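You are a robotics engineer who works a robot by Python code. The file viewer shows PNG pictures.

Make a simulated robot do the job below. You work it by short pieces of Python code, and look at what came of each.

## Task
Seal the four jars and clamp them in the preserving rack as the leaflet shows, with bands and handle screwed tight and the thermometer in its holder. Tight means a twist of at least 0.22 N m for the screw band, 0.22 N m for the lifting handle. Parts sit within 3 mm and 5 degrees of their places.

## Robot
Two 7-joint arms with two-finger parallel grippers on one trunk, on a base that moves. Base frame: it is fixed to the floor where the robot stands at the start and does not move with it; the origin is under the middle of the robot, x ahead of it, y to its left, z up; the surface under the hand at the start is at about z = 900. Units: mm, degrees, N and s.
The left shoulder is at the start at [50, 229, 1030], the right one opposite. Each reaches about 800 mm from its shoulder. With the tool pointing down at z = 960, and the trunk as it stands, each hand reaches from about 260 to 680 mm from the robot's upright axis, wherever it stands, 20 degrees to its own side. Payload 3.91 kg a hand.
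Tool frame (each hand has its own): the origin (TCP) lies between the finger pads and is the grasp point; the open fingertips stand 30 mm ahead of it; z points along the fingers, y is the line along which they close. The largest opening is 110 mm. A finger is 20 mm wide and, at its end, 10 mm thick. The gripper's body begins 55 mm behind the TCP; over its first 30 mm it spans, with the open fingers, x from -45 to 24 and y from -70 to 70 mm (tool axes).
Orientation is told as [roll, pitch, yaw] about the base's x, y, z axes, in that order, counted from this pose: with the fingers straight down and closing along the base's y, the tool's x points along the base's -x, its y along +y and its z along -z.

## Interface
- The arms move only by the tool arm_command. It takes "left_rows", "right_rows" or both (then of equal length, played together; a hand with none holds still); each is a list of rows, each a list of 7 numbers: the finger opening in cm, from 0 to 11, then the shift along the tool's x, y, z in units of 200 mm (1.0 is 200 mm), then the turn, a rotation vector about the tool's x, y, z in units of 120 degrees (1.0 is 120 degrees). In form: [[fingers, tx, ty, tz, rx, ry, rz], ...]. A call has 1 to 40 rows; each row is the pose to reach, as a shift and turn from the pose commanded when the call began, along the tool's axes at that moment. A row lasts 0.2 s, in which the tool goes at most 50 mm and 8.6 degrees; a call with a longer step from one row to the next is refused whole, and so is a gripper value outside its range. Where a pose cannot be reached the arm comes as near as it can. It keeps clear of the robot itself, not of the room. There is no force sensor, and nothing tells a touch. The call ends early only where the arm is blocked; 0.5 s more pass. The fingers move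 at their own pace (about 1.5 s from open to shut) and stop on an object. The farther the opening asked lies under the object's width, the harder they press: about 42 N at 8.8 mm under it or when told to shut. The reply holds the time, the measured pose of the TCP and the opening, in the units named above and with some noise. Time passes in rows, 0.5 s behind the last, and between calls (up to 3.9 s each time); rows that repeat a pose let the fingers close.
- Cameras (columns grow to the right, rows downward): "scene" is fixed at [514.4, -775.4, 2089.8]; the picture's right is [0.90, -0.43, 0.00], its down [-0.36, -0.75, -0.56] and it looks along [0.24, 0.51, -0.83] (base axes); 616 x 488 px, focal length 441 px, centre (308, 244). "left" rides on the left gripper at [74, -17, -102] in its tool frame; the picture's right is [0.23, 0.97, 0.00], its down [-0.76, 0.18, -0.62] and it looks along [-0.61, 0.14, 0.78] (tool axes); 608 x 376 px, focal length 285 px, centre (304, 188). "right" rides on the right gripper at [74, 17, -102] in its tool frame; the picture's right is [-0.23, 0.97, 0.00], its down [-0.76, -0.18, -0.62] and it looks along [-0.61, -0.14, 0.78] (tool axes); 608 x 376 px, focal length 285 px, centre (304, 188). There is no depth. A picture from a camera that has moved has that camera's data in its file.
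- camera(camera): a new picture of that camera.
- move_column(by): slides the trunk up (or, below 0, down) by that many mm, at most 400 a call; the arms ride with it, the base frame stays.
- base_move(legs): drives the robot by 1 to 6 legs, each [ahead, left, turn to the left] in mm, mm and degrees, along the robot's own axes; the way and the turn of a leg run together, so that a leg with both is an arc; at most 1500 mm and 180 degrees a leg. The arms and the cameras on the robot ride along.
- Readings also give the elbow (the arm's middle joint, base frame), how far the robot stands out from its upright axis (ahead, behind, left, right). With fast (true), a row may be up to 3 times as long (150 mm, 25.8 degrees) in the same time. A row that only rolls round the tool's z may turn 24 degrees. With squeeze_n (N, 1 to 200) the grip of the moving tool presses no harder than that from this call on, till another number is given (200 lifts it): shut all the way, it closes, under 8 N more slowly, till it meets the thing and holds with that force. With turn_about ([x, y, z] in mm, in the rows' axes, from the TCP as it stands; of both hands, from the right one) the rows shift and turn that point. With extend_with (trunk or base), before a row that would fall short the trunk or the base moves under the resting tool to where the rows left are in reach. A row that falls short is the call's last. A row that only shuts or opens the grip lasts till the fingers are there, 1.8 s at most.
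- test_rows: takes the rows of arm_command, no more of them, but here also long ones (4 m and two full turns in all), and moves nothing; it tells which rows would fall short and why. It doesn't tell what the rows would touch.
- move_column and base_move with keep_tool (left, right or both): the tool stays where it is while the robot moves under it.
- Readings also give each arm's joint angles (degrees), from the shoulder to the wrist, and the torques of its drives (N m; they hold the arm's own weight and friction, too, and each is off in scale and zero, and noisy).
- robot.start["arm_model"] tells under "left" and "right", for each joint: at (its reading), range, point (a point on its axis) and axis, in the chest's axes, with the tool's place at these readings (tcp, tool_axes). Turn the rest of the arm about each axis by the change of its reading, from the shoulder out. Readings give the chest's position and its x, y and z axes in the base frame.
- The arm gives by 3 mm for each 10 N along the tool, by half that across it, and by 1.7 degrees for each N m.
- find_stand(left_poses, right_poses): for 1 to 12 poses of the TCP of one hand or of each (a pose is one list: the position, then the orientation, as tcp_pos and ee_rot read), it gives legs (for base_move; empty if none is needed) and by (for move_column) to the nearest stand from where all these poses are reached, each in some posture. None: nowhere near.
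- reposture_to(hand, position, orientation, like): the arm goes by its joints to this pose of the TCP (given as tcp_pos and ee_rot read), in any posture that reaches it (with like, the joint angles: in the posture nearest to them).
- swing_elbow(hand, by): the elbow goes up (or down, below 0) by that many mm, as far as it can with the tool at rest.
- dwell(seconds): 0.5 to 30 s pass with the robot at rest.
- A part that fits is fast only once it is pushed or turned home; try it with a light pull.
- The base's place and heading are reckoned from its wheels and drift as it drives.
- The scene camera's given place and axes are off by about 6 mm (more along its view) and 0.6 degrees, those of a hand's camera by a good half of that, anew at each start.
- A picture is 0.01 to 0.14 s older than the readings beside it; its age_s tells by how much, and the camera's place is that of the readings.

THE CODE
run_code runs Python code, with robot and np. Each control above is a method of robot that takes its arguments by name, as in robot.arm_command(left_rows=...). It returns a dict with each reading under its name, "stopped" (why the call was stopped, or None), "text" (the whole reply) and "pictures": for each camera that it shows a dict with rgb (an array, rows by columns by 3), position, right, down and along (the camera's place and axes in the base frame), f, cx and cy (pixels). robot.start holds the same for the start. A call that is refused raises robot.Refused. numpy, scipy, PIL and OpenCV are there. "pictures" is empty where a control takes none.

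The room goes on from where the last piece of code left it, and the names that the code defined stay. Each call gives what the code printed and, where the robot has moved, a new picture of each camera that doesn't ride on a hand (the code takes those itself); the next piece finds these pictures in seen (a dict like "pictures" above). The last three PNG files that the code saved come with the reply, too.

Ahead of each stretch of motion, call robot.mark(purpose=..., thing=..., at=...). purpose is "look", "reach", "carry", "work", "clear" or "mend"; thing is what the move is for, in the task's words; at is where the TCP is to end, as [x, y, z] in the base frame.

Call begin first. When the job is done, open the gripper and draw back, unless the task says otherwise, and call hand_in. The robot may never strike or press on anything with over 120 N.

Request:
begin()

```text
The code runs in /workdir/runs/start0.
time: 0.0
left_tcp_pos: [246.7, 150.5, 1201.2]
left_ee_rot: [-0.1, 0.0, 0.1]
left_width: 109.9
left_joint angles: [148.7, 38.6, -86.3, 101.1, -32.5, 115.2, -101.8]
left_joint torques: [6.66, -2.12, 2.93, -3.5, -0.01, 0.01, 0.06]
left_elbow: [183.4, 406.4, 1244.8]
right_tcp_pos: [403.0, -108.5, 1162.9]
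right_ee_rot: [0.0, 0.0, -0.2]
right_width: 109.8
right_joint angles: [129.7, 25.0, -85.6, 79.9, -55.5, 115.2, -115.5]
right_joint torques: [11.99, -0.33, 3.67, -2.37, 0.04, 0.09, -0.02]
right_elbow: [270.2, -340.7, 1215.2]
trunk travel left (down, up): [-250.0, 253.0]
robot x, y, heading: [2.8, -0.6, 0.2]
stands out: [448.0, 295.0, 469.0, 406.0]
chest position: [0.3, 0.3, 1030.3]
chest axes: [[1.0, 0.0, 0.0], [0.0, 1.0, 0.0], [0.0, 0.0, 1.0]]
at 0 s; pictures: scene
```

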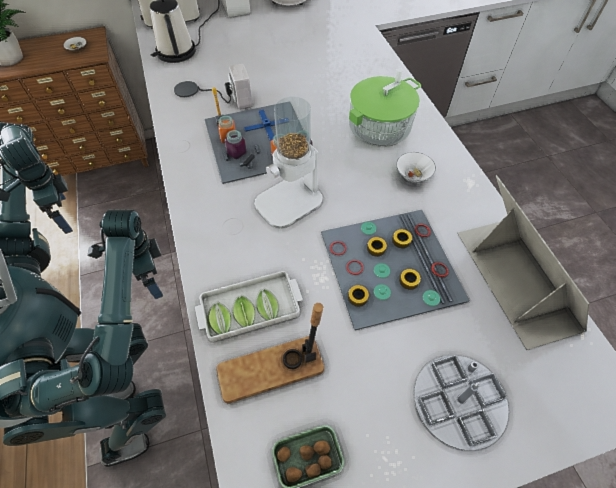

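```python
from PIL import Image
import json
print(robot.start.keys())
for k,v in robot.start.items():
    if k not in('pictures','text'): print(k, v)
p=robot.start['pictures']['scene']
print({k:v for k,v in p.items() if k!='rgb'})
im=Image.fromarray(p['rgb'])
im.resize((616*2,488*2),Image.LANCZOS).save('s0.png')
im.crop((190,60,350,240)).resize((160*6,180*6),Image.LANCZOS).save('s1.png')
im.crop((310,190,610,470)).resize((300*4,280*4),Image.LANCZOS).save('s2.png')
```

```text
dict_keys(['stopped', 'text', 'time', 'left_tcp_pos', 'left_ee_rot', 'left_width', 'left_joint angles', 'left_joint torques', 'left_elbow', 'right_tcp_pos', 'right_ee_rot', 'right_width', 'right_joint angles', 'right_joint torques', 'right_elbow', 'trunk travel left (down, up)', 'robot x, y, heading', 'stands out', 'chest position', 'chest axes', 'pictures', 'arm_model'])
stopped None
time 0.0
left_tcp_pos [246.7, 150.5, 1201.2]
left_ee_rot [-0.1, 0.0, 0.1]
left_width 109.9
left_joint angles [148.7, 38.6, -86.3, 101.1, -32.5, 115.2, -101.8]
left_joint torques [6.66, -2.12, 2.93, -3.5, -0.01, 0.01, 0.06]
left_elbow [183.4, 406.4, 1244.8]
right_tcp_pos [403.0, -108.5, 1162.9]
right_ee_rot [0.0, 0.0, -0.2]
right_width 109.8
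right_joint angles [129.7, 25.0, -85.6, 79.9, -55.5, 115.2, -115.5]
right_joint torques [11.99, -0.33, 3.67, -2.37, 0.04, 0.09, -0.02]
right_elbow [270.2, -340.7, 1215.2]
trunk travel left (down, up) [-250.0, 253.0]
robot x, y, heading [2.8, -0.6, 0.2]
stands out [448.0, 295.0, 469.0, 406.0]
chest position [0.3, 0.3, 1030.3]
chest axes [[1.0, 0.0, 0.0], [0.0, 1.0, 0.0], [0.0, 0.0, 1.0]]
arm_model {'left': {'at': [148.66, 38.65, -86.33, 101.08, -32.46, 115.16, -101.8], 'range': [[-66.0, 170.0], [-23.0, 147.0], [-147.0, 147.0], [2.0, 144.0], [-164.0, 164.0], [-115.0, 115.0], [-172.0, 172.0]], 'point': [[50.0, 164.6, 0.0], [50.0, 229.0, 0.0], [87.8, 287.1, 62.0], [181.3, 407.0, 218.1], [208.2, 331.3, 274.4], [246.2, 150.8, 361.4], [246.3, 150.7, 306.4]], 'axis': [[0.0, -1.0, 0.0], [-0.8541, 0.0, 0.52], [-0.4062, -0.6245, -0.6671], [0.8732, -0.05, -0.4848], [-0.1864, 0.8849, -0.4269], [0.9785, 0.2064, 0.0007], [-0.001, 0.0017, 1.0]], 'slides': [False, False, False, False, False, False, False], 'tcp': [246.4, 150.5, 171.4], 'tool_axes': [[-1.0, -0.002, -0.001], [-0.002, 1.0, -0.0017], [0.001, -0.0017, -1.0]]}, 'right': {'at': [129.69, 24.98, -85.55, 79.9, -55.5, 115.16, -115.51], 'range': [[-66.0, 170.0], [-23.0, 147.0], [-147.0, 147.0], [2.0, 144.0], [-164.0, 164.0], [-115.0, 115.0], [-172.0, 172.0]], 'point': [[50.0, -164.6, 0.0], [50.0, -229.0, 0.0], [114.9, -268.3, 53.8], [271.7, -341.9, 186.0], [322.2, -275.0, 237.1], [402.3, -108.6, 323.8], [402.2, -108.6, 268.8]], 'axis': [[0.0, -1.0, 0.0], [0.6386, 0.0, -0.7695], [0.6975, -0.4224, 0.5789], [-0.6619, -0.0703, 0.7463], [0.3926, 0.8157, 0.425], [-0.9012, 0.4334, 0.0006], [-0.0006, 0.0, -1.0]], 'slides': [False, False, False, False, False, False, False], 'tcp': [402.1, -108.6, 133.8], 'tool_axes': [[-1.0, 0.003, 0.0006],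 [0.003, 1.0, 0.0], [-0.0006, 0.0, -1.0]]}}
{'position': array([ 514.4, -775.4, 2089.8]), 'right': array([ 0.9026, -0.4305,  0.    ]), 'down': array([-0.3555, -0.7453, -0.564 ]), 'along': array([ 0.2428,  0.5091, -0.8258]), 'f': 440.7, 'cx': 308.0, 'cy': 244.0, 'age_s': 0.112}
at 0 s; pictures: s0.png, s1.png, s2.png
```

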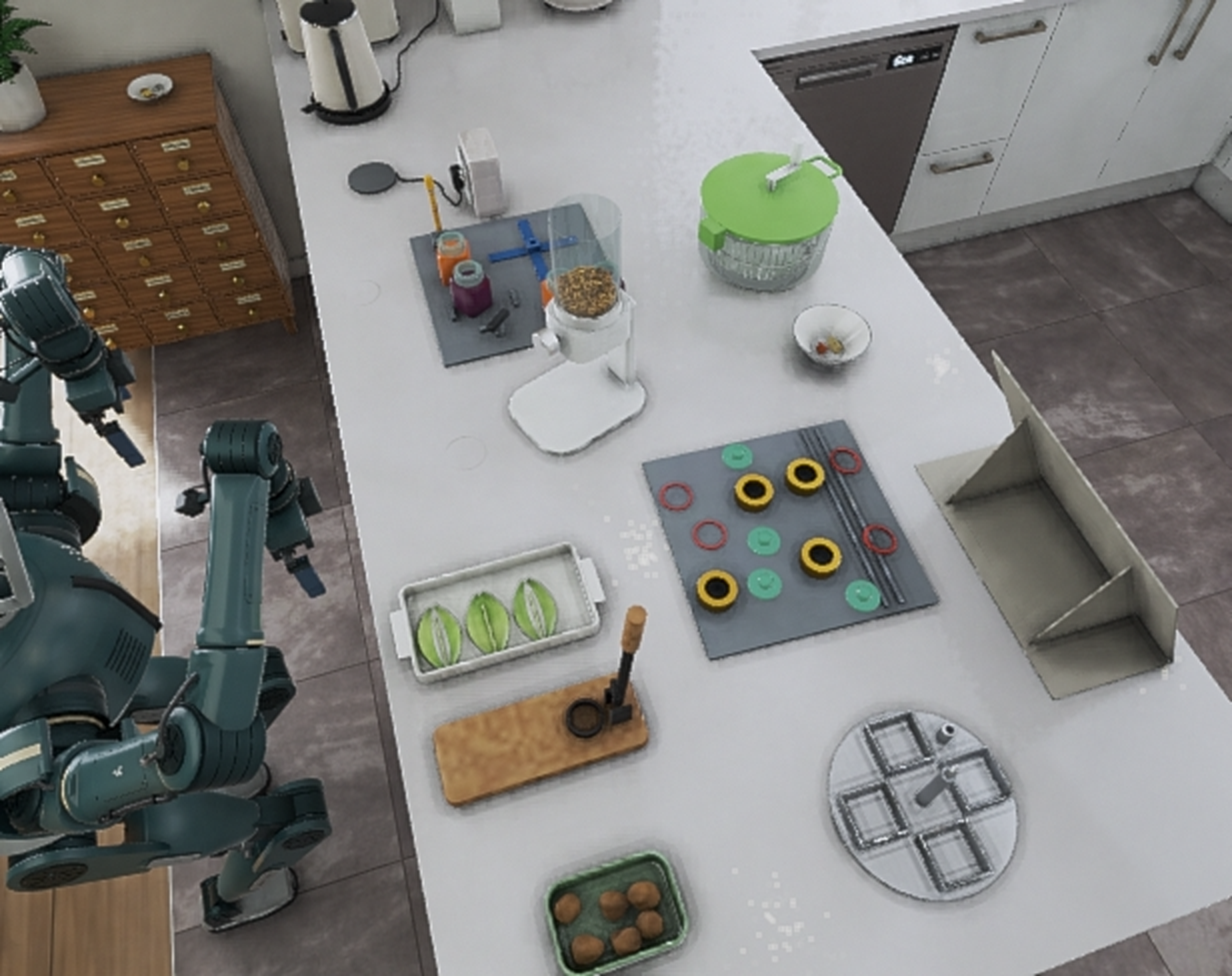

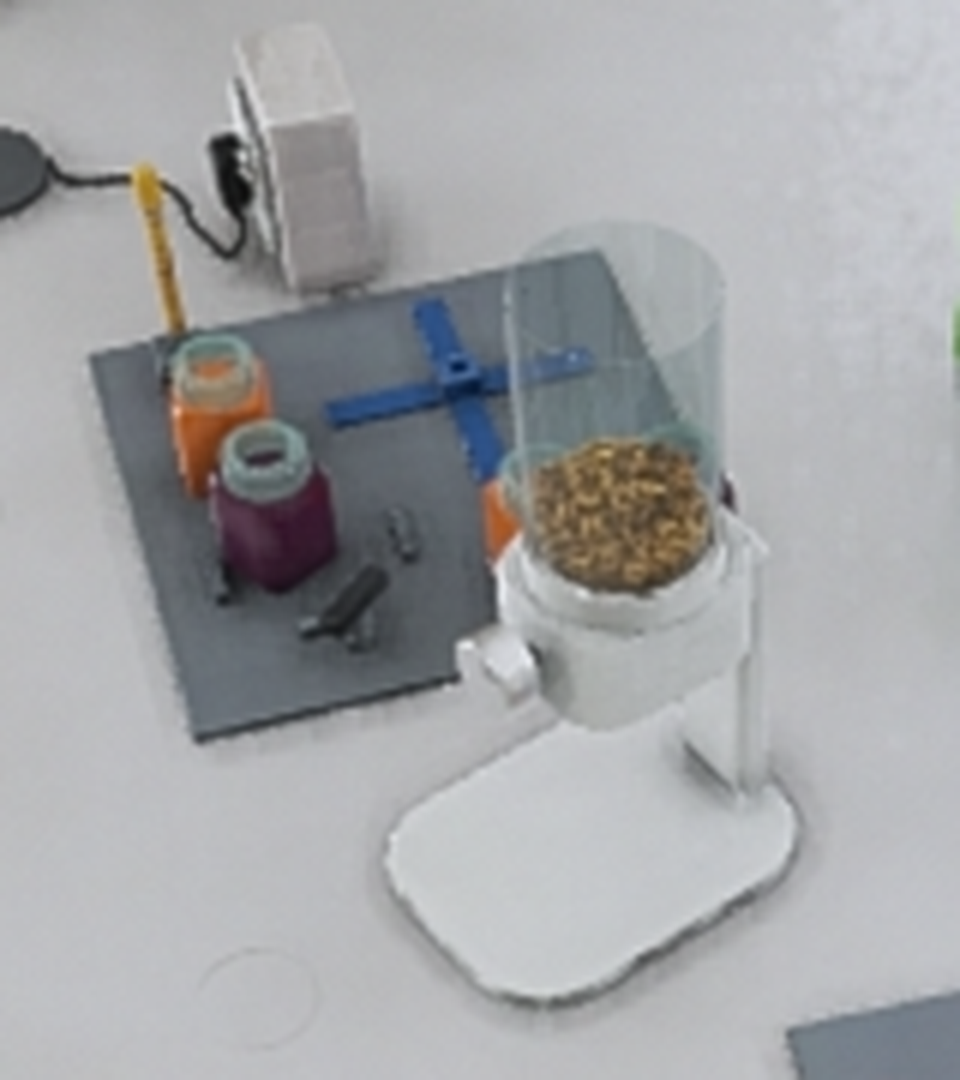

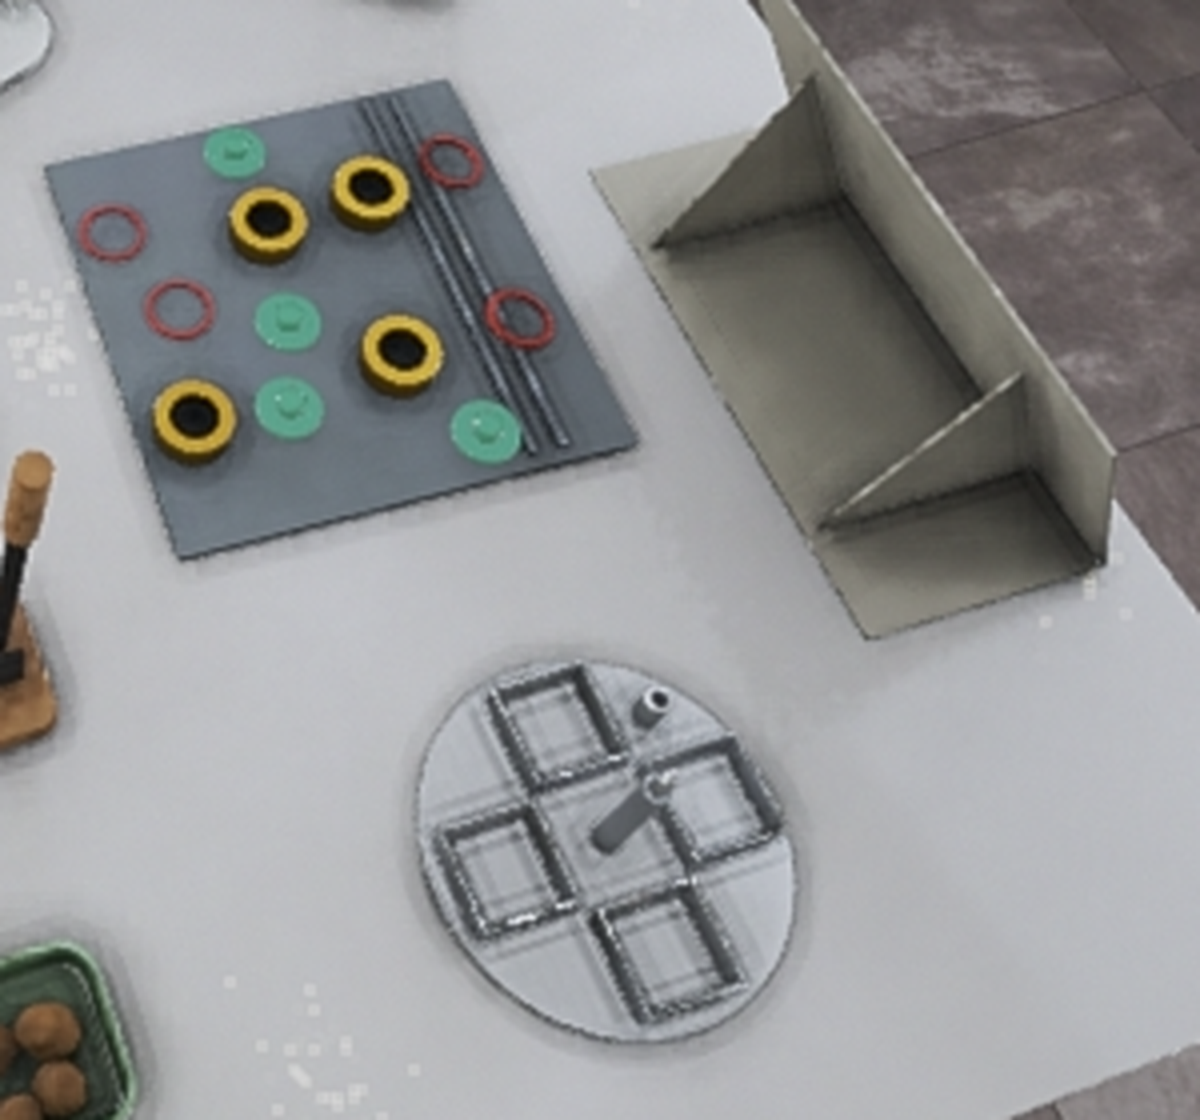

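```python
def ray(p,u,v):
    d=np.array(p['along'])+np.array(p['right'])*(u-p['cx'])/p['f']+np.array(p['down'])*(v-p['cy'])/p['f']
    return np.array(p['position'],float),d/np.linalg.norm(d)
def bp(p,u,v,z):
    o,d=ray(p,u,v); return o+d*(z-o[2])/d[2]
def proj(p,X):
    X=np.asarray(X,float)-p['position']
    z=X@p['along']; return np.stack([p['cx']+p['f']*(X@p['right'])/z,p['cy']+p['f']*(X@p['down'])/z],-1)
S0=robot.start['pictures']['scene']
pts={'mat1':[(205,118),(291,102),(222,182)],'mat2':[(321,231),(422,210),(469,301),(355,329)],'rack':[(461,402)],
'stand':[(458,233),(527,349),(586,331)],'counter near':[(219,487),(190,290),(160,170),(131,0)],'counter far':[(376,26),(450,128),(500,195),(615,345),(615,446),(530,487)],
'disp':[(288,203)],'spinner':[(381,125)],'bowl':[(416,172)],'dish':[(248,306)],'board':[(270,372)],'tray':[(308,457)]}
for k,v in pts.items(): print(k,[bp(S0,*q,900).round().tolist() for q in v])
for c in('left','right'):
    r=robot.camera(camera=c); p=r['pictures'][c]
    Image.fromarray(p['rgb']).resize((1216,752),Image.LANCZOS).save(c+'.png')
    print({k:v for k,v in p.items() if k!='rgb'})
```

```text
mat1 [[753.0, 698.0, 900.0], [1110.0, 639.0, 900.0], [700.0, 337.0, 900.0]]
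mat2 [[926.0, -13.0, 900.0], [1281.0, -83.0, 900.0], [1211.0, -437.0, 900.0], [859.0, -369.0, 900.0]]
rack [[1011.0, -668.0, 900.0]]
stand [[1334.0, -217.0, 900.0], [1266.0, -630.0, 900.0], [1456.0, -661.0, 900.0]]
counter near [[373.0, -582.0, 900.0], [466.0, -40.0, 900.0], [513.0, 492.0, 900.0], [693.0, 1761.0, 900.0]]
counter far [[1728.0, 990.0, 900.0], [1616.0, 220.0, 900.0], [1568.0, -145.0, 900.0], [1499.0, -728.0, 900.0], [1292.0, -921.0, 900.0], [1039.0, -900.0, 900.0]]
disp [[876.0, 145.0, 900.0]]
spinner [[1377.0, 354.0, 900.0]]
bowl [[1361.0, 77.0, 900.0]]
dish [[606.0, -167.0, 900.0]]
board [[589.0, -379.0, 900.0]]
tray [[591.0, -614.0, 900.0]]
{'position': array([ 171.6,  132.9, 1302.7]), 'right': array([-0.2307,  0.973 , -0.002 ]), 'down': array([0.7609, 0.1817, 0.6229]), 'along': array([ 0.6064,  0.1422, -0.7823]), 'f': 284.6, 'cx': 304.0, 'cy': 188.0, 'age_s': 0.129}
{'position': array([ 328. ,  -91.6, 1266.8]), 'right': array([2.287e-01, 9.735e-01, 1.000e-04]), 'down': array([ 0.7613, -0.1788,  0.6233]), 'along': array([ 0.6069, -0.1425, -0.7819]), 'f': 284.6, 'cx': 304.0, 'cy': 188.0, 'age_s': 0.126}
at 0 s; pictures: left.png, right.png
```

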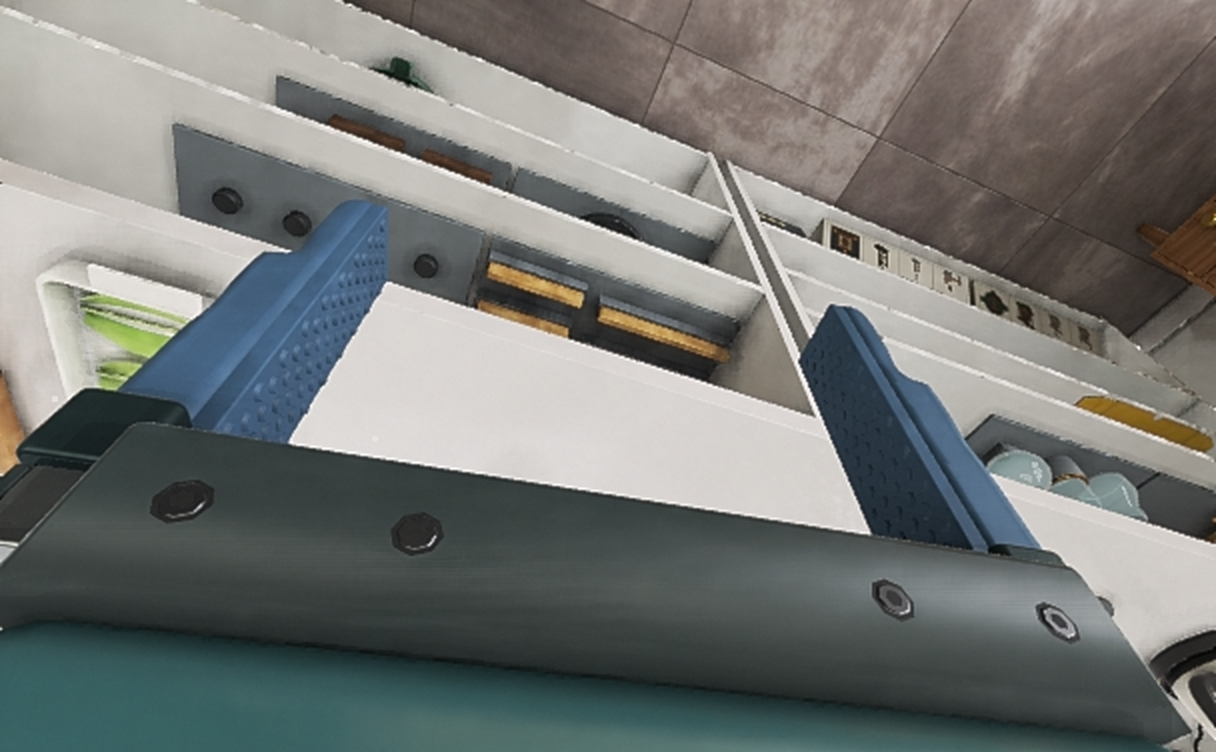

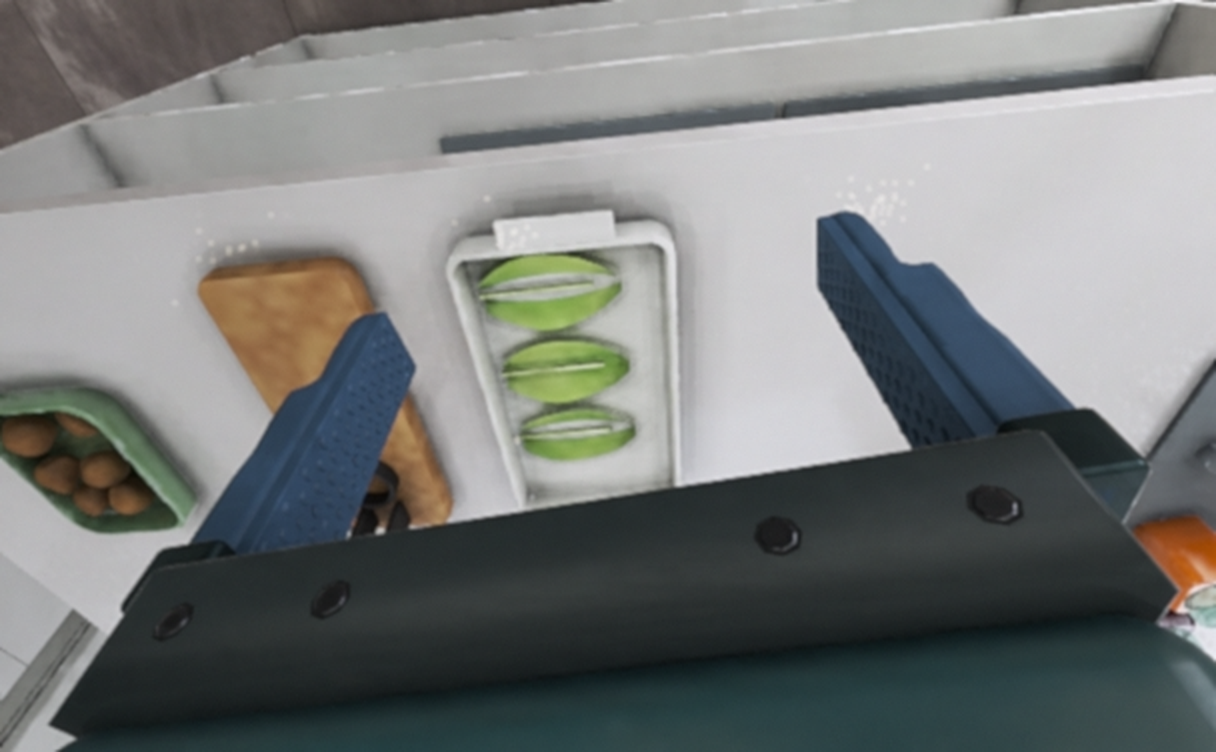

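```python
import cv2
def avg_cam(c,n=8):
    ps=[robot.camera(camera=c)['pictures'][c] for i in range(n)]
    p=dict(ps[-1]); p['rgb']=np.mean([q['rgb'].astype(float) for q in ps],0).round().astype(np.uint8)
    for k in('position','right','down','along'): p[k]=np.mean([q[k] for q in ps],0)
    return p
S1=avg_cam('scene',8)
def ortho(p,x0,x1,y0,y1,z,s,grid=100,name=None):
    # image: up = +x , left = +y ; s px per mm
    xs=np.arange(x1,x0,-1/s); ys=np.arange(y1,y0,-1/s)
    X,Y=np.meshgrid(xs,ys,indexing='ij')
    uv=proj(p,np.stack([X,Y,np.full_like(X,z)],-1)).astype(np.float32)
    im=cv2.remap(p['rgb'],uv[...,0]-0.5*0,uv[...,1]-0.5*0,cv2.INTER_CUBIC)
    im=np.ascontiguousarray(im)
    if grid:
        ov=im.copy()
        for x in np.arange(np.ceil(x0/grid)*grid,x1,grid):
            r=int(round((x1-x)*s)); cv2.line(ov,(0,r),(im.shape[1],r),(255,255,0),1); cv2.putText(im,str(int(x)),(2,r-2),0,0.4,(255,0,0),1);cv2.putText(ov,str(int(x)),(2,r-2),0,0.4,(255,0,0),1)
        for y in np.arange(np.ceil(y0/grid)*grid,y1,grid):
            c=int(round((y1-y)*s)); cv2.line(ov,(c,0),(c,im.shape[0]),(255,255,0),1); cv2.putText(im,str(int(y)),(c+2,12),0,0.4,(255,0,0),1);cv2.putText(ov,str(int(y)),(c+2,12),0,0.4,(255,0,0),1)
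        im=cv2.addWeighted(ov,0.35,im,0.65,0)
    if name: Image.fromarray(im).save(name)
    return im
ortho(S1,200,2200,-1200,1300,900,0.55,100,'o.png')
ortho(S1,-600,3400,-1500,2500,0,0.3,200,'o2.png')
Image.fromarray(S1['rgb']).crop((0,100,240,488)).resize((240*3,388*3),Image.LANCZOS).save('s1.png')
print(robot.camera(camera='scene')['time'])
```

```text
Traceback (most recent call last):
  File "code3", line 28, in <module>
    print(robot.camera(camera='scene')['time'])
          ~~~~~~~~~~~~~~~~~~~~~~~~~~~~^^^^^^^^
KeyError: 'time'
at 0 s; pictures: o.png, o2.png, s1.png
```

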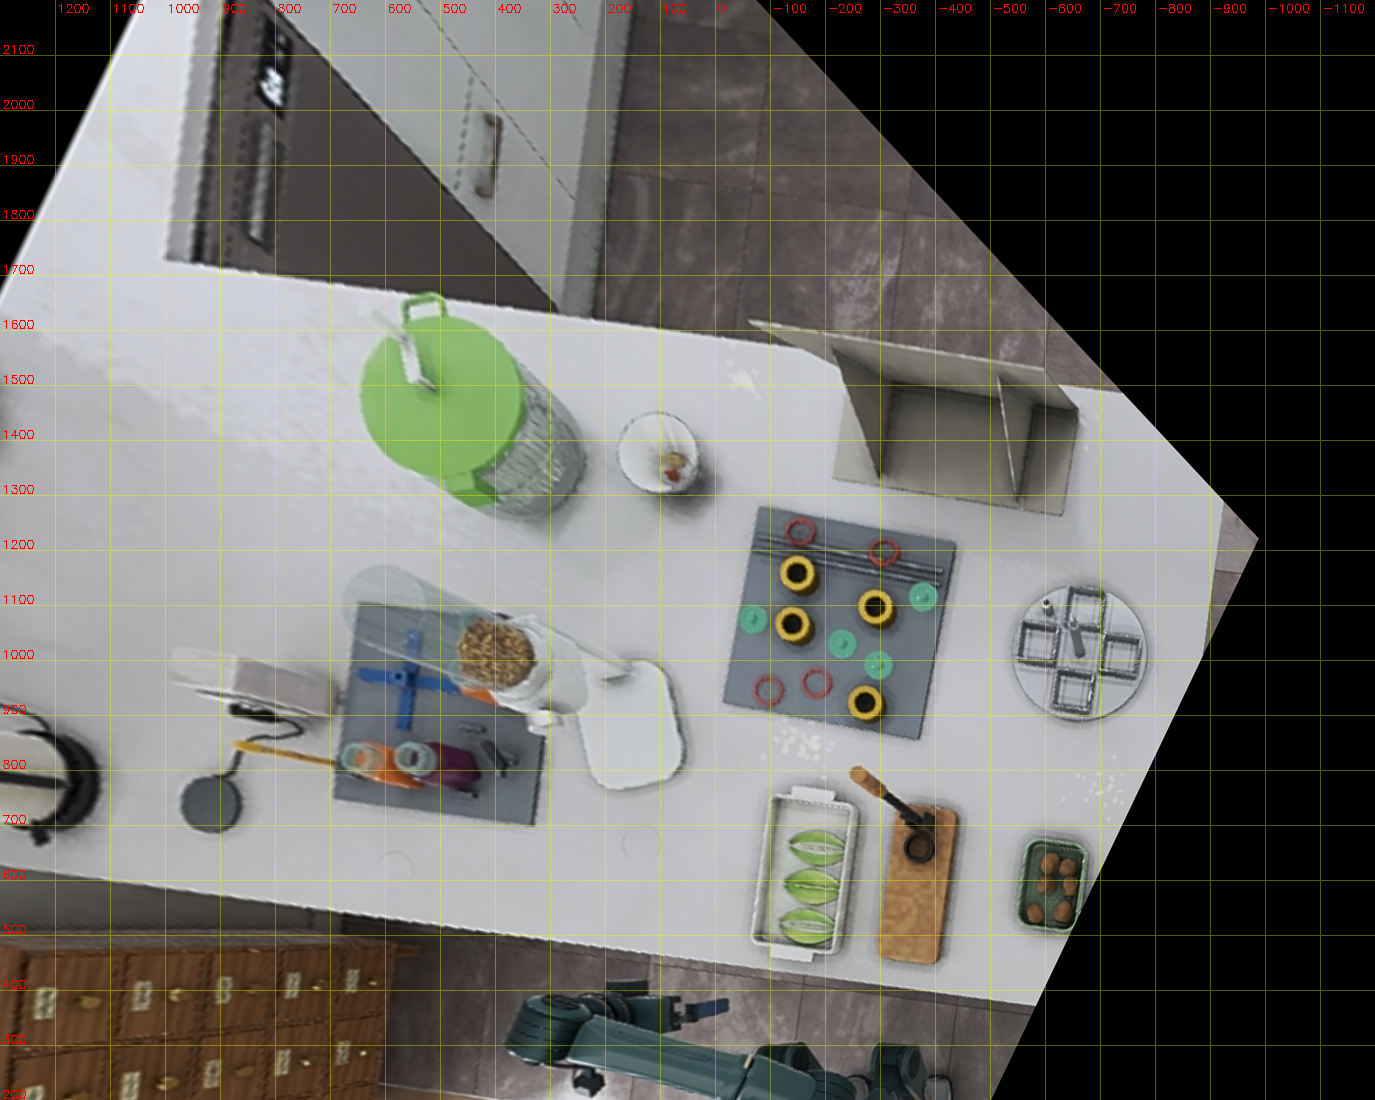

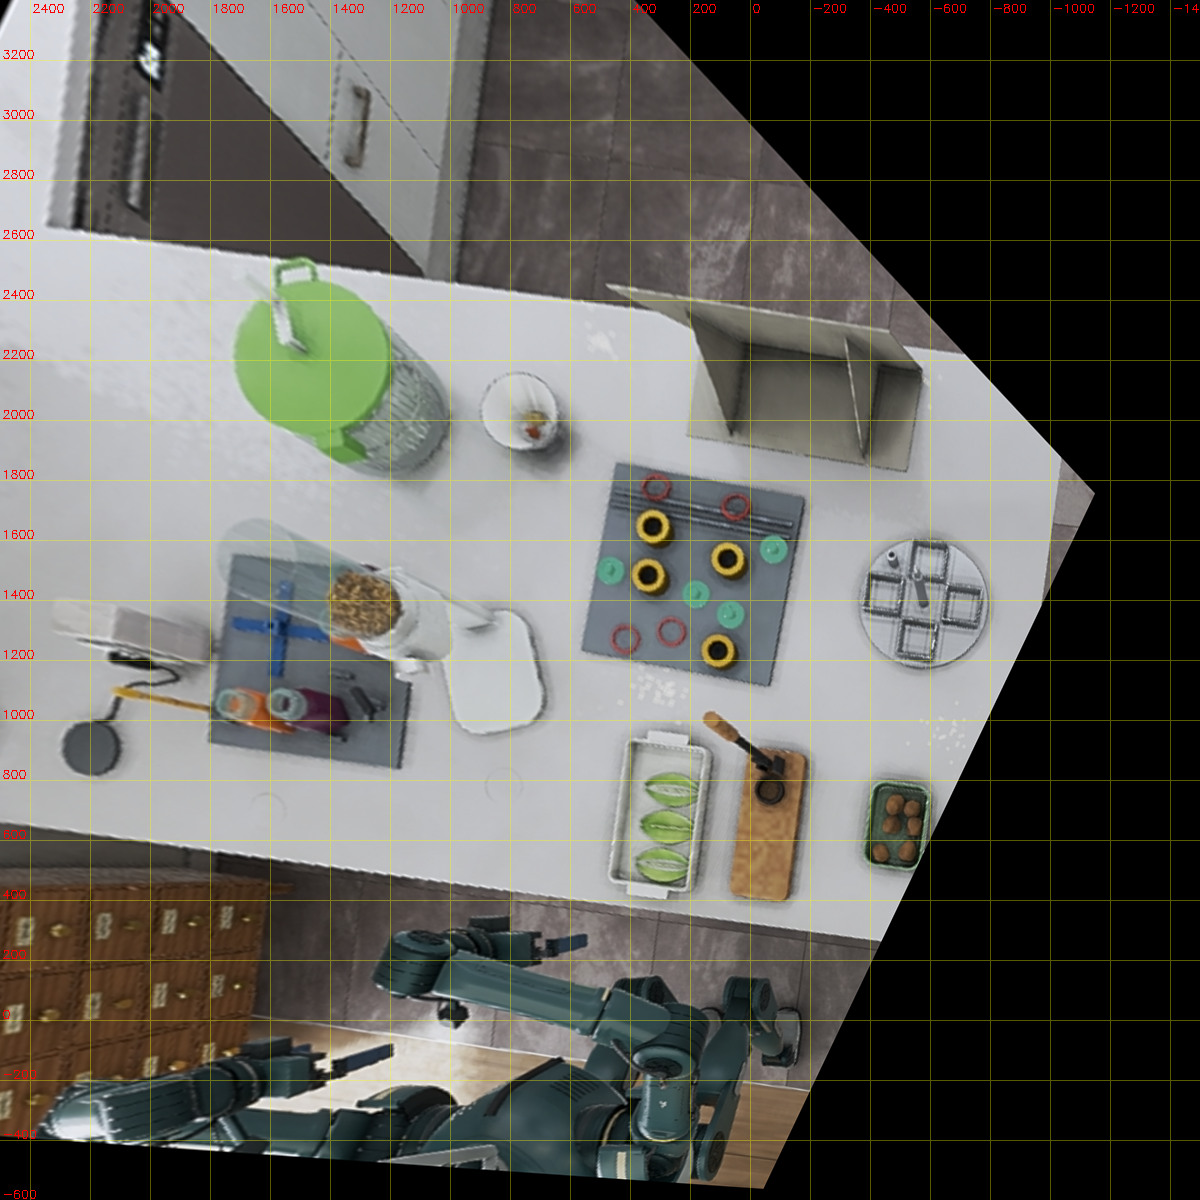

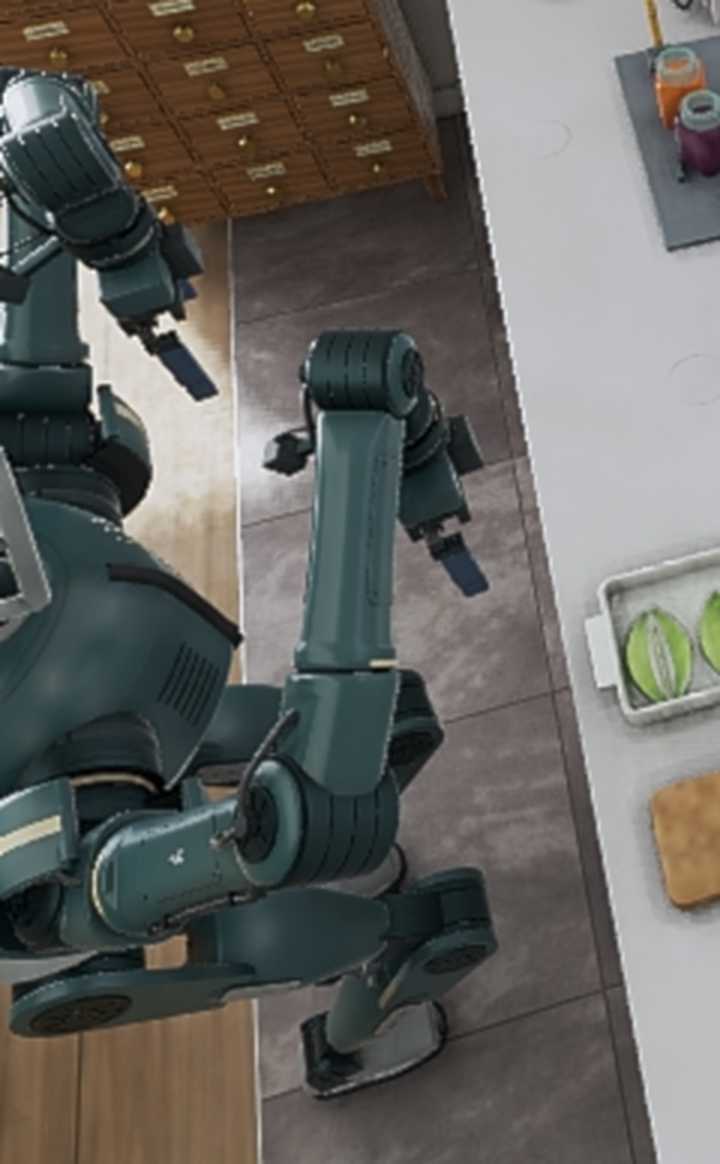

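```python
from scipy.spatial.transform import Rotation as Ro
TH=np.radians(-7.75)
U=np.array([np.cos(TH),np.sin(TH),0]); V=np.array([-np.sin(TH),np.cos(TH),0]); Z=np.array([0,0,1.])
def W(u,v,z=0): return U*u+V*v+Z*z
def C(X): X=np.asarray(X,float); return np.array([X[0]*U[0]+X[1]*U[1],X[0]*V[0]+X[1]*V[1]]+([X[2]] if len(X)>2 else []))
print([m for m in dir(robot) if not m.startswith('_')])
for nm,(u,v) in dict(rack=(1092,-526),ring1=(950,32),ring3=(1243,14),lid2=(1051,-89),band2=(1073,6),jar=(750,600),jar2=(930,480)).items():
    for hand in('left','right'):
        try:
            r=robot.find_stand(**{hand+'_poses':[list(W(u,v,935))+[0,0,0]]})
            print(nm,hand,{k:v for k,v in r.items() if k not in('pictures',)} if r else r)
        except Exception as e: print(nm,hand,e)
```

```text
['Refused', 'start']
rack left {'stopped': None, 'text': 'legs: [[525.0, -1050.0, 0.0]]\nby: 0.0', 'legs': [[525.0, -1050.0, 0.0]], 'by': 0.0}
rack right {'stopped': None, 'text': 'legs: [[450.0, -1050.0, 0.0], [0.0, 0.0, 90.0]]\nby: 0.0', 'legs': [[450.0, -1050.0, 0.0], [0.0, 0.0, 90.0]], 'by': 0.0}
ring1 left {'stopped': None, 'text': 'legs: None\nby: None', 'legs': None, 'by': None}
ring1 right {'stopped': None, 'text': 'legs: None\nby: None', 'legs': None, 'by': None}
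ring3 left {'stopped': None, 'text': 'legs: None\nby: None', 'legs': None, 'by': None}
ring3 right {'stopped': None, 'text': 'legs: None\nby: None', 'legs': None, 'by': None}
lid2 left {'stopped': None, 'text': 'legs: None\nby: None', 'legs': None, 'by': None}
lid2 right {'stopped': None, 'text': 'legs: None\nby: None', 'legs': None, 'by': None}
band2 left {'stopped': None, 'text': 'legs: None\nby: None', 'legs': None, 'by': None}
band2 right {'stopped': None, 'text': 'legs: None\nby: None', 'legs': None, 'by': None}
jar left {'stopped': None, 'text': 'legs: [[150.0, 300.0, 0.0], [0.0, 0.0, -60.0]]\nby: 0.0', 'legs': [[150.0, 300.0, 0.0], [0.0, 0.0, -60.0]], 'by': 0.0}
jar right {'stopped': None, 'text': 'legs: [[150.0, 375.0, 0.0], [0.0, 0.0, 60.0]]\nby: 100.0', 'legs': [[150.0, 375.0, 0.0], [0.0, 0.0, 60.0]], 'by': 100.0}
jar2 left {'stopped': None, 'text': 'legs: None\nby: None', 'legs': None, 'by': None}
jar2 right {'stopped': None, 'text': 'legs: None\nby: None', 'legs': None, 'by': None}
at 0 s; pictures: scene
```

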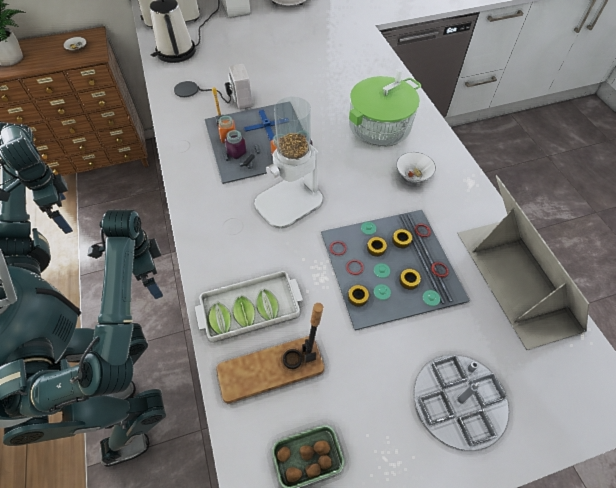

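```python
from scipy.optimize import least_squares
AM=robot.start['arm_model']
R0=np.diag([-1.,1,-1])
def rpy2R(rpy): return Ro.from_euler('xyz',rpy,degrees=True).as_matrix()@R0
def R2rpy(R): return Ro.from_matrix(R@R0.T).as_euler('xyz',degrees=True)
def rotm(a,t):
    c,s=np.cos(t),np.sin(t); x,y,z=a
    K=np.array([[0,-z,y],[z,0,-x],[-y,x,0]]); return np.eye(3)+s*K+(1-c)*K@K
MM={}
for h in AM:
    m=AM[h]; ax=np.array(m['axis']); ax/=np.linalg.norm(ax,axis=1)[:,None]
    Rt=Ro.from_matrix(np.array(m['tool_axes']).T).as_matrix()
    MM[h]=dict(at=np.array(m['at']),ax=ax,pt=np.array(m['point']),tcp=np.array(m['tcp']),R=Rt,lo=np.array(m['range'])[:,0],hi=np.array(m['range'])[:,1])
def fk(h,q,full=False):
    m=MM[h]; R=np.eye(3); t=np.zeros(3); P=[];A=[]
    for i in range(7):
        P.append(R@m['pt'][i]+t); A.append(R@m['ax'][i])
        Ri=rotm(m['ax'][i],np.radians(q[i]-m['at'][i])); ti=m['pt'][i]-Ri@m['pt'][i]
        t=R@ti+t; R=R@Ri
    if full: return R@m['tcp']+t,R@m['R'],np.array(P),np.array(A)
    return R@m['tcp']+t,R@m['R']
def ik(h,p,R,q0=None,margin=2,iters=100,wnull=0.0):
    m=MM[h]; q=np.array(m['at'] if q0 is None else q0,float); lo=m['lo']+margin; hi=m['hi']-margin
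    q=np.clip(q,lo,hi)
    for it in range(iters):
        pp,RR,P,A=fk(h,q,True)
        e=np.r_[p-pp,200*Ro.from_matrix(R@RR.T).as_rotvec()]
        if np.linalg.norm(e)<0.05: break
        J=np.vstack([np.cross(A,pp-P).T,200*A.T])
        act=np.ones(7,bool)
        for k in range(3):
            Ja=J*act
            dq=np.degrees(Ja.T@np.linalg.solve(Ja@Ja.T+(8**2)*np.eye(6),e))
            bad=((q<=lo+1e-6)&(dq<0))|((q>=hi-1e-6)&(dq>0))
            if not (bad&act).any(): break
            act&=~bad
        s=np.abs(dq).max()
        if s>15: dq*=15/s
        q=np.clip(q+dq,lo,hi)
    return q,np.linalg.norm(e)
for h in MM:
    q=np.zeros(7); q[3]=2
    p,R,P,A=fk(h,q,True); print(h,p.round(1),R.round(2).tolist()); print(P.round(1)); print(A.round(2))
for pit in(-20,-35,-50):
  for nm,(u,v) in dict(ring1=(950,32),ring3=(1243,14),lid2=(1051,-89),band2=(1073,6),lid4=(1154,-223),jar2=(930,480)).items():
    for yaw in (-8,82,172):
      for hand in('left','right'):
        r=robot.find_stand(**{hand+'_poses':[list(W(u,v,935))+[0,pit,yaw]]})
        if r['legs'] is not None:
            L=np.array(r['legs']).sum(0) if len(r['legs']) else np.zeros(3)
            print(pit,nm,yaw,hand,r['legs'],r['by'],C(L[:2]).round())
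```

```text
left [  67.1  229.1 -800.4] [[-1.0, -0.0, 0.03], [-0.0, 1.0, 0.0], [-0.03, 0.0, -1.0]]
[[  50.   164.6    0. ]
 [  50.   229.     0. ]
 [  50.   229.   -93. ]
 [  70.   229.  -310. ]
 [  53.3  229.1 -406.7]
 [  60.5  229.1 -610.5]
 [  62.4  229.  -665.4]]
[[ 0.   -1.    0.  ]
 [ 1.    0.    0.  ]
 [-0.    0.    1.  ]
 [ 0.   -1.    0.  ]
 [-0.03  0.    1.  ]
 [-0.   -1.    0.  ]
 [-0.03 -0.    1.  ]]
right [  67.1 -229.1 -800.5] [[-1.0, 0.0, 0.04], [0.0, 1.0, 0.0], [-0.04, 0.0, -1.0]]
[[  50.  -164.6    0. ]
 [  50.  -229.     0. ]
 [  50.  -229.   -93. ]
 [  69.9 -229.1 -310. ]
 [  53.3 -229.1 -406.7]
 [  60.4 -229.1 -610.6]
 [  62.4 -229.1 -665.6]]
[[ 0.   -1.    0.  ]
 [-1.    0.    0.  ]
 [ 0.   -0.   -1.  ]
 [ 0.   -1.    0.  ]
 [ 0.03 -0.   -1.  ]
 [-0.   -1.    0.  ]
 [ 0.04  0.   -1.  ]]
-20 ring1 -8 left [[150.0, 150.0, 0.0], [0.0, 0.0, -90.0]] 100.0 [128. 169.]
-20 ring1 -8 right [[150.0, 150.0, 0.0], [0.0, 0.0, 60.0]] 100.0 [128. 169.]
-20 lid4 82 left [[1050.0, -1200.0, 0.0]] 100.0 [ 1202. -1047.]
-20 jar2 -8 left [[150.0, 225.0, 0.0], [0.0, 0.0, -60.0]] 100.0 [118. 243.]
-20 jar2 -8 right [[150.0, 375.0, 0.0], [0.0, 0.0, 60.0]] 100.0 [ 98. 392.]
-35 ring1 -8 left [[150.0, 150.0, 0.0], [0.0, 0.0, -90.0]] 0.0 [128. 169.]
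-35 ring1 -8 right [[150.0, 150.0, 0.0], [0.0, 0.0, 60.0]] 0.0 [128. 169.]
-35 lid4 82 left [[1050.0, -1200.0, 0.0]] 0.0 [ 1202. -1047.]
-35 jar2 -8 left [[150.0, 225.0, 0.0], [0.0, 0.0, -60.0]] 0.0 [118. 243.]
-35 jar2 -8 right [[150.0, 375.0, 0.0], [0.0, 0.0, 60.0]] 0.0 [ 98. 392.]
-50 ring1 -8 left [[75.0, -75.0, 0.0], [0.0, 0.0, -60.0]] 0.0 [ 84. -64.]
-50 ring1 -8 right [[150.0, 150.0, 0.0], [0.0, 0.0, 30.0]] 0.0 [128. 169.]
-50 lid4 82 left [[900.0, -1200.0, 0.0]] 0.0 [ 1054. -1068.]
-50 lid4 172 left [[1125.0, -1200.0, 0.0]] 0.0 [ 1277. -1037.]
-50 jar2 -8 left [[150.0, 150.0, 0.0], [0.0, 0.0, -60.0]] 0.0 [128. 169.]
-50 jar2 -8 right [[150.0, 300.0, 0.0], [0.0, 0.0, 60.0]] 0.0 [108. 317.]
at 0 s; pictures: scene
```

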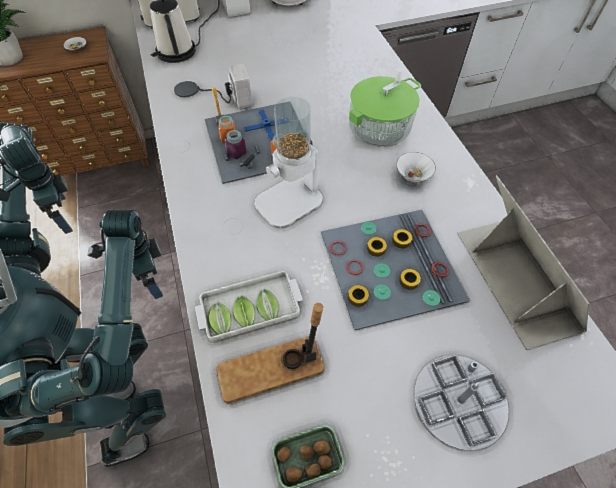

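```python
def hit(p,u,v,n,d):
    o,r=ray(p,u,v); n=np.array(n,float); return o+r*(d-o@n)/(r@n)
for nm,q in dict(rknee=(151.7,419.3),rkneefront=(165,410),lknee=(138.3,348.3),lkneefront=(147,340),hip=(27,437),ankle=(106,448),toe=(148,440),heel=(101,464),chest=(80,312)).items():
    print(nm,[hit(S1,*q,[0,1,0],y).round().tolist() for y in(-200,-150,-100,0,60,100)])
print('leaflet',[C(hit(S1,*q,U,1532)).round().tolist() for q in[(496.5,176),(588.5,304),(586,331),(520,240)]])
print('press lever',[C(hit(S1,318,304,V,v)).round().tolist() for v in(-300,-280,-260)])
print('disp top',[C(hit(S1,293,112,V,v)).round().tolist() for v in(240,270,300)])
def crop(p,box,s,name,grid=0):
    x0,y0,x1,y1=box
    M=np.array([[1/s,0,x0+0.5/s-0.5],[0,1/s,y0+0.5/s-0.5]])
    im=cv2.warpAffine(p['rgb'],M,(int((x1-x0)*s),int((y1-y0)*s)),flags=cv2.INTER_CUBIC|cv2.WARP_INVERSE_MAP)
    if grid:
        for x in range(int(np.ceil(x0/grid)*grid),x1,grid):
            c=int((x-x0)*s); cv2.line(im,(c,0),(c,8),(255,0,0),1); cv2.putText(im,str(x),(c+2,18),0,0.4,(255,0,0),1)
        for y in range(int(np.ceil(y0/grid)*grid),y1,grid):
            c=int((y-y0)*s); cv2.line(im,(0,c),(8,c),(255,0,0),1); cv2.putText(im,str(y),(10,c+4),0,0.4,(255,0,0),1)
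    if name: Image.fromarray(im).save(name)
    return im
S1=avg_cam('scene',16)
crop(S1,(315,200,475,335),8,'a.png',10);crop(S1,(195,75,325,190),9,'b.png',10);crop(S1,(405,345,520,460),9,'c.png',10);
```

```text
rknee [[170.0, -200.0, 436.0], [140.0, -150.0, 292.0], [110.0, -100.0, 148.0], [50.0, 0.0, -139.0], [14.0, 60.0, -312.0], [-10.0, 100.0, -427.0]]
rkneefront [[227.0, -200.0, 467.0], [202.0, -150.0, 326.0], [177.0, -100.0, 185.0], [127.0, 0.0, -98.0], [97.0, 60.0, -267.0], [77.0, 100.0, -380.0]]
lknee [[296.0, -200.0, 982.0], [277.0, -150.0, 886.0], [258.0, -100.0, 790.0], [221.0, 0.0, 598.0], [198.0, 60.0, 482.0], [183.0, 100.0, 405.0]]
lkneefront [[327.0, -200.0, 1007.0], [310.0, -150.0, 913.0], [294.0, -100.0, 819.0], [262.0, 0.0, 630.0], [242.0, 60.0, 517.0], [229.0, 100.0, 442.0]]
hip [[-100.0, -200.0, 740.0], [-154.0, -150.0, 622.0], [-207.0, -100.0, 505.0], [-314.0, 0.0, 270.0], [-378.0, 60.0, 130.0], [-421.0, 100.0, 36.0]]
ankle [[-20.0, -200.0, 359.0], [-66.0, -150.0, 209.0], [-113.0, -100.0, 59.0], [-205.0, 0.0, -242.0], [-261.0, 60.0, -422.0], [-298.0, 100.0, -543.0]]
toe [[96.0, -200.0, 235.0], [59.0, -150.0, 73.0], [23.0, -100.0, -88.0], [-50.0, 0.0, -410.0], [-94.0, 60.0, -604.0], [-123.0, 100.0, -733.0]]
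heel [[-94.0, -200.0, 212.0], [-147.0, -150.0, 48.0], [-200.0, -100.0, -115.0], [-305.0, 0.0, -441.0], [-369.0, 60.0, -637.0], [-411.0, 100.0, -768.0]]
chest [[254.0, -200.0, 1238.0], [231.0, -150.0, 1164.0], [209.0, -100.0, 1090.0], [164.0, 0.0, 942.0], [137.0, 60.0, 854.0], [118.0, 100.0, 794.0]]
leaflet [[1532.0, 85.0, 993.0], [1532.0, -408.0, 976.0], [1532.0, -458.0, 900.0], [1532.0, -122.0, 899.0]]
press lever [[764.0, -300.0, 1239.0], [772.0, -280.0, 1196.0], [779.0, -260.0, 1154.0]]
disp top [[872.0, 240.0, 1302.0], [880.0, 270.0, 1277.0], [888.0, 300.0, 1252.0]]
at 0 s; pictures: a.png, b.png, c.png
```

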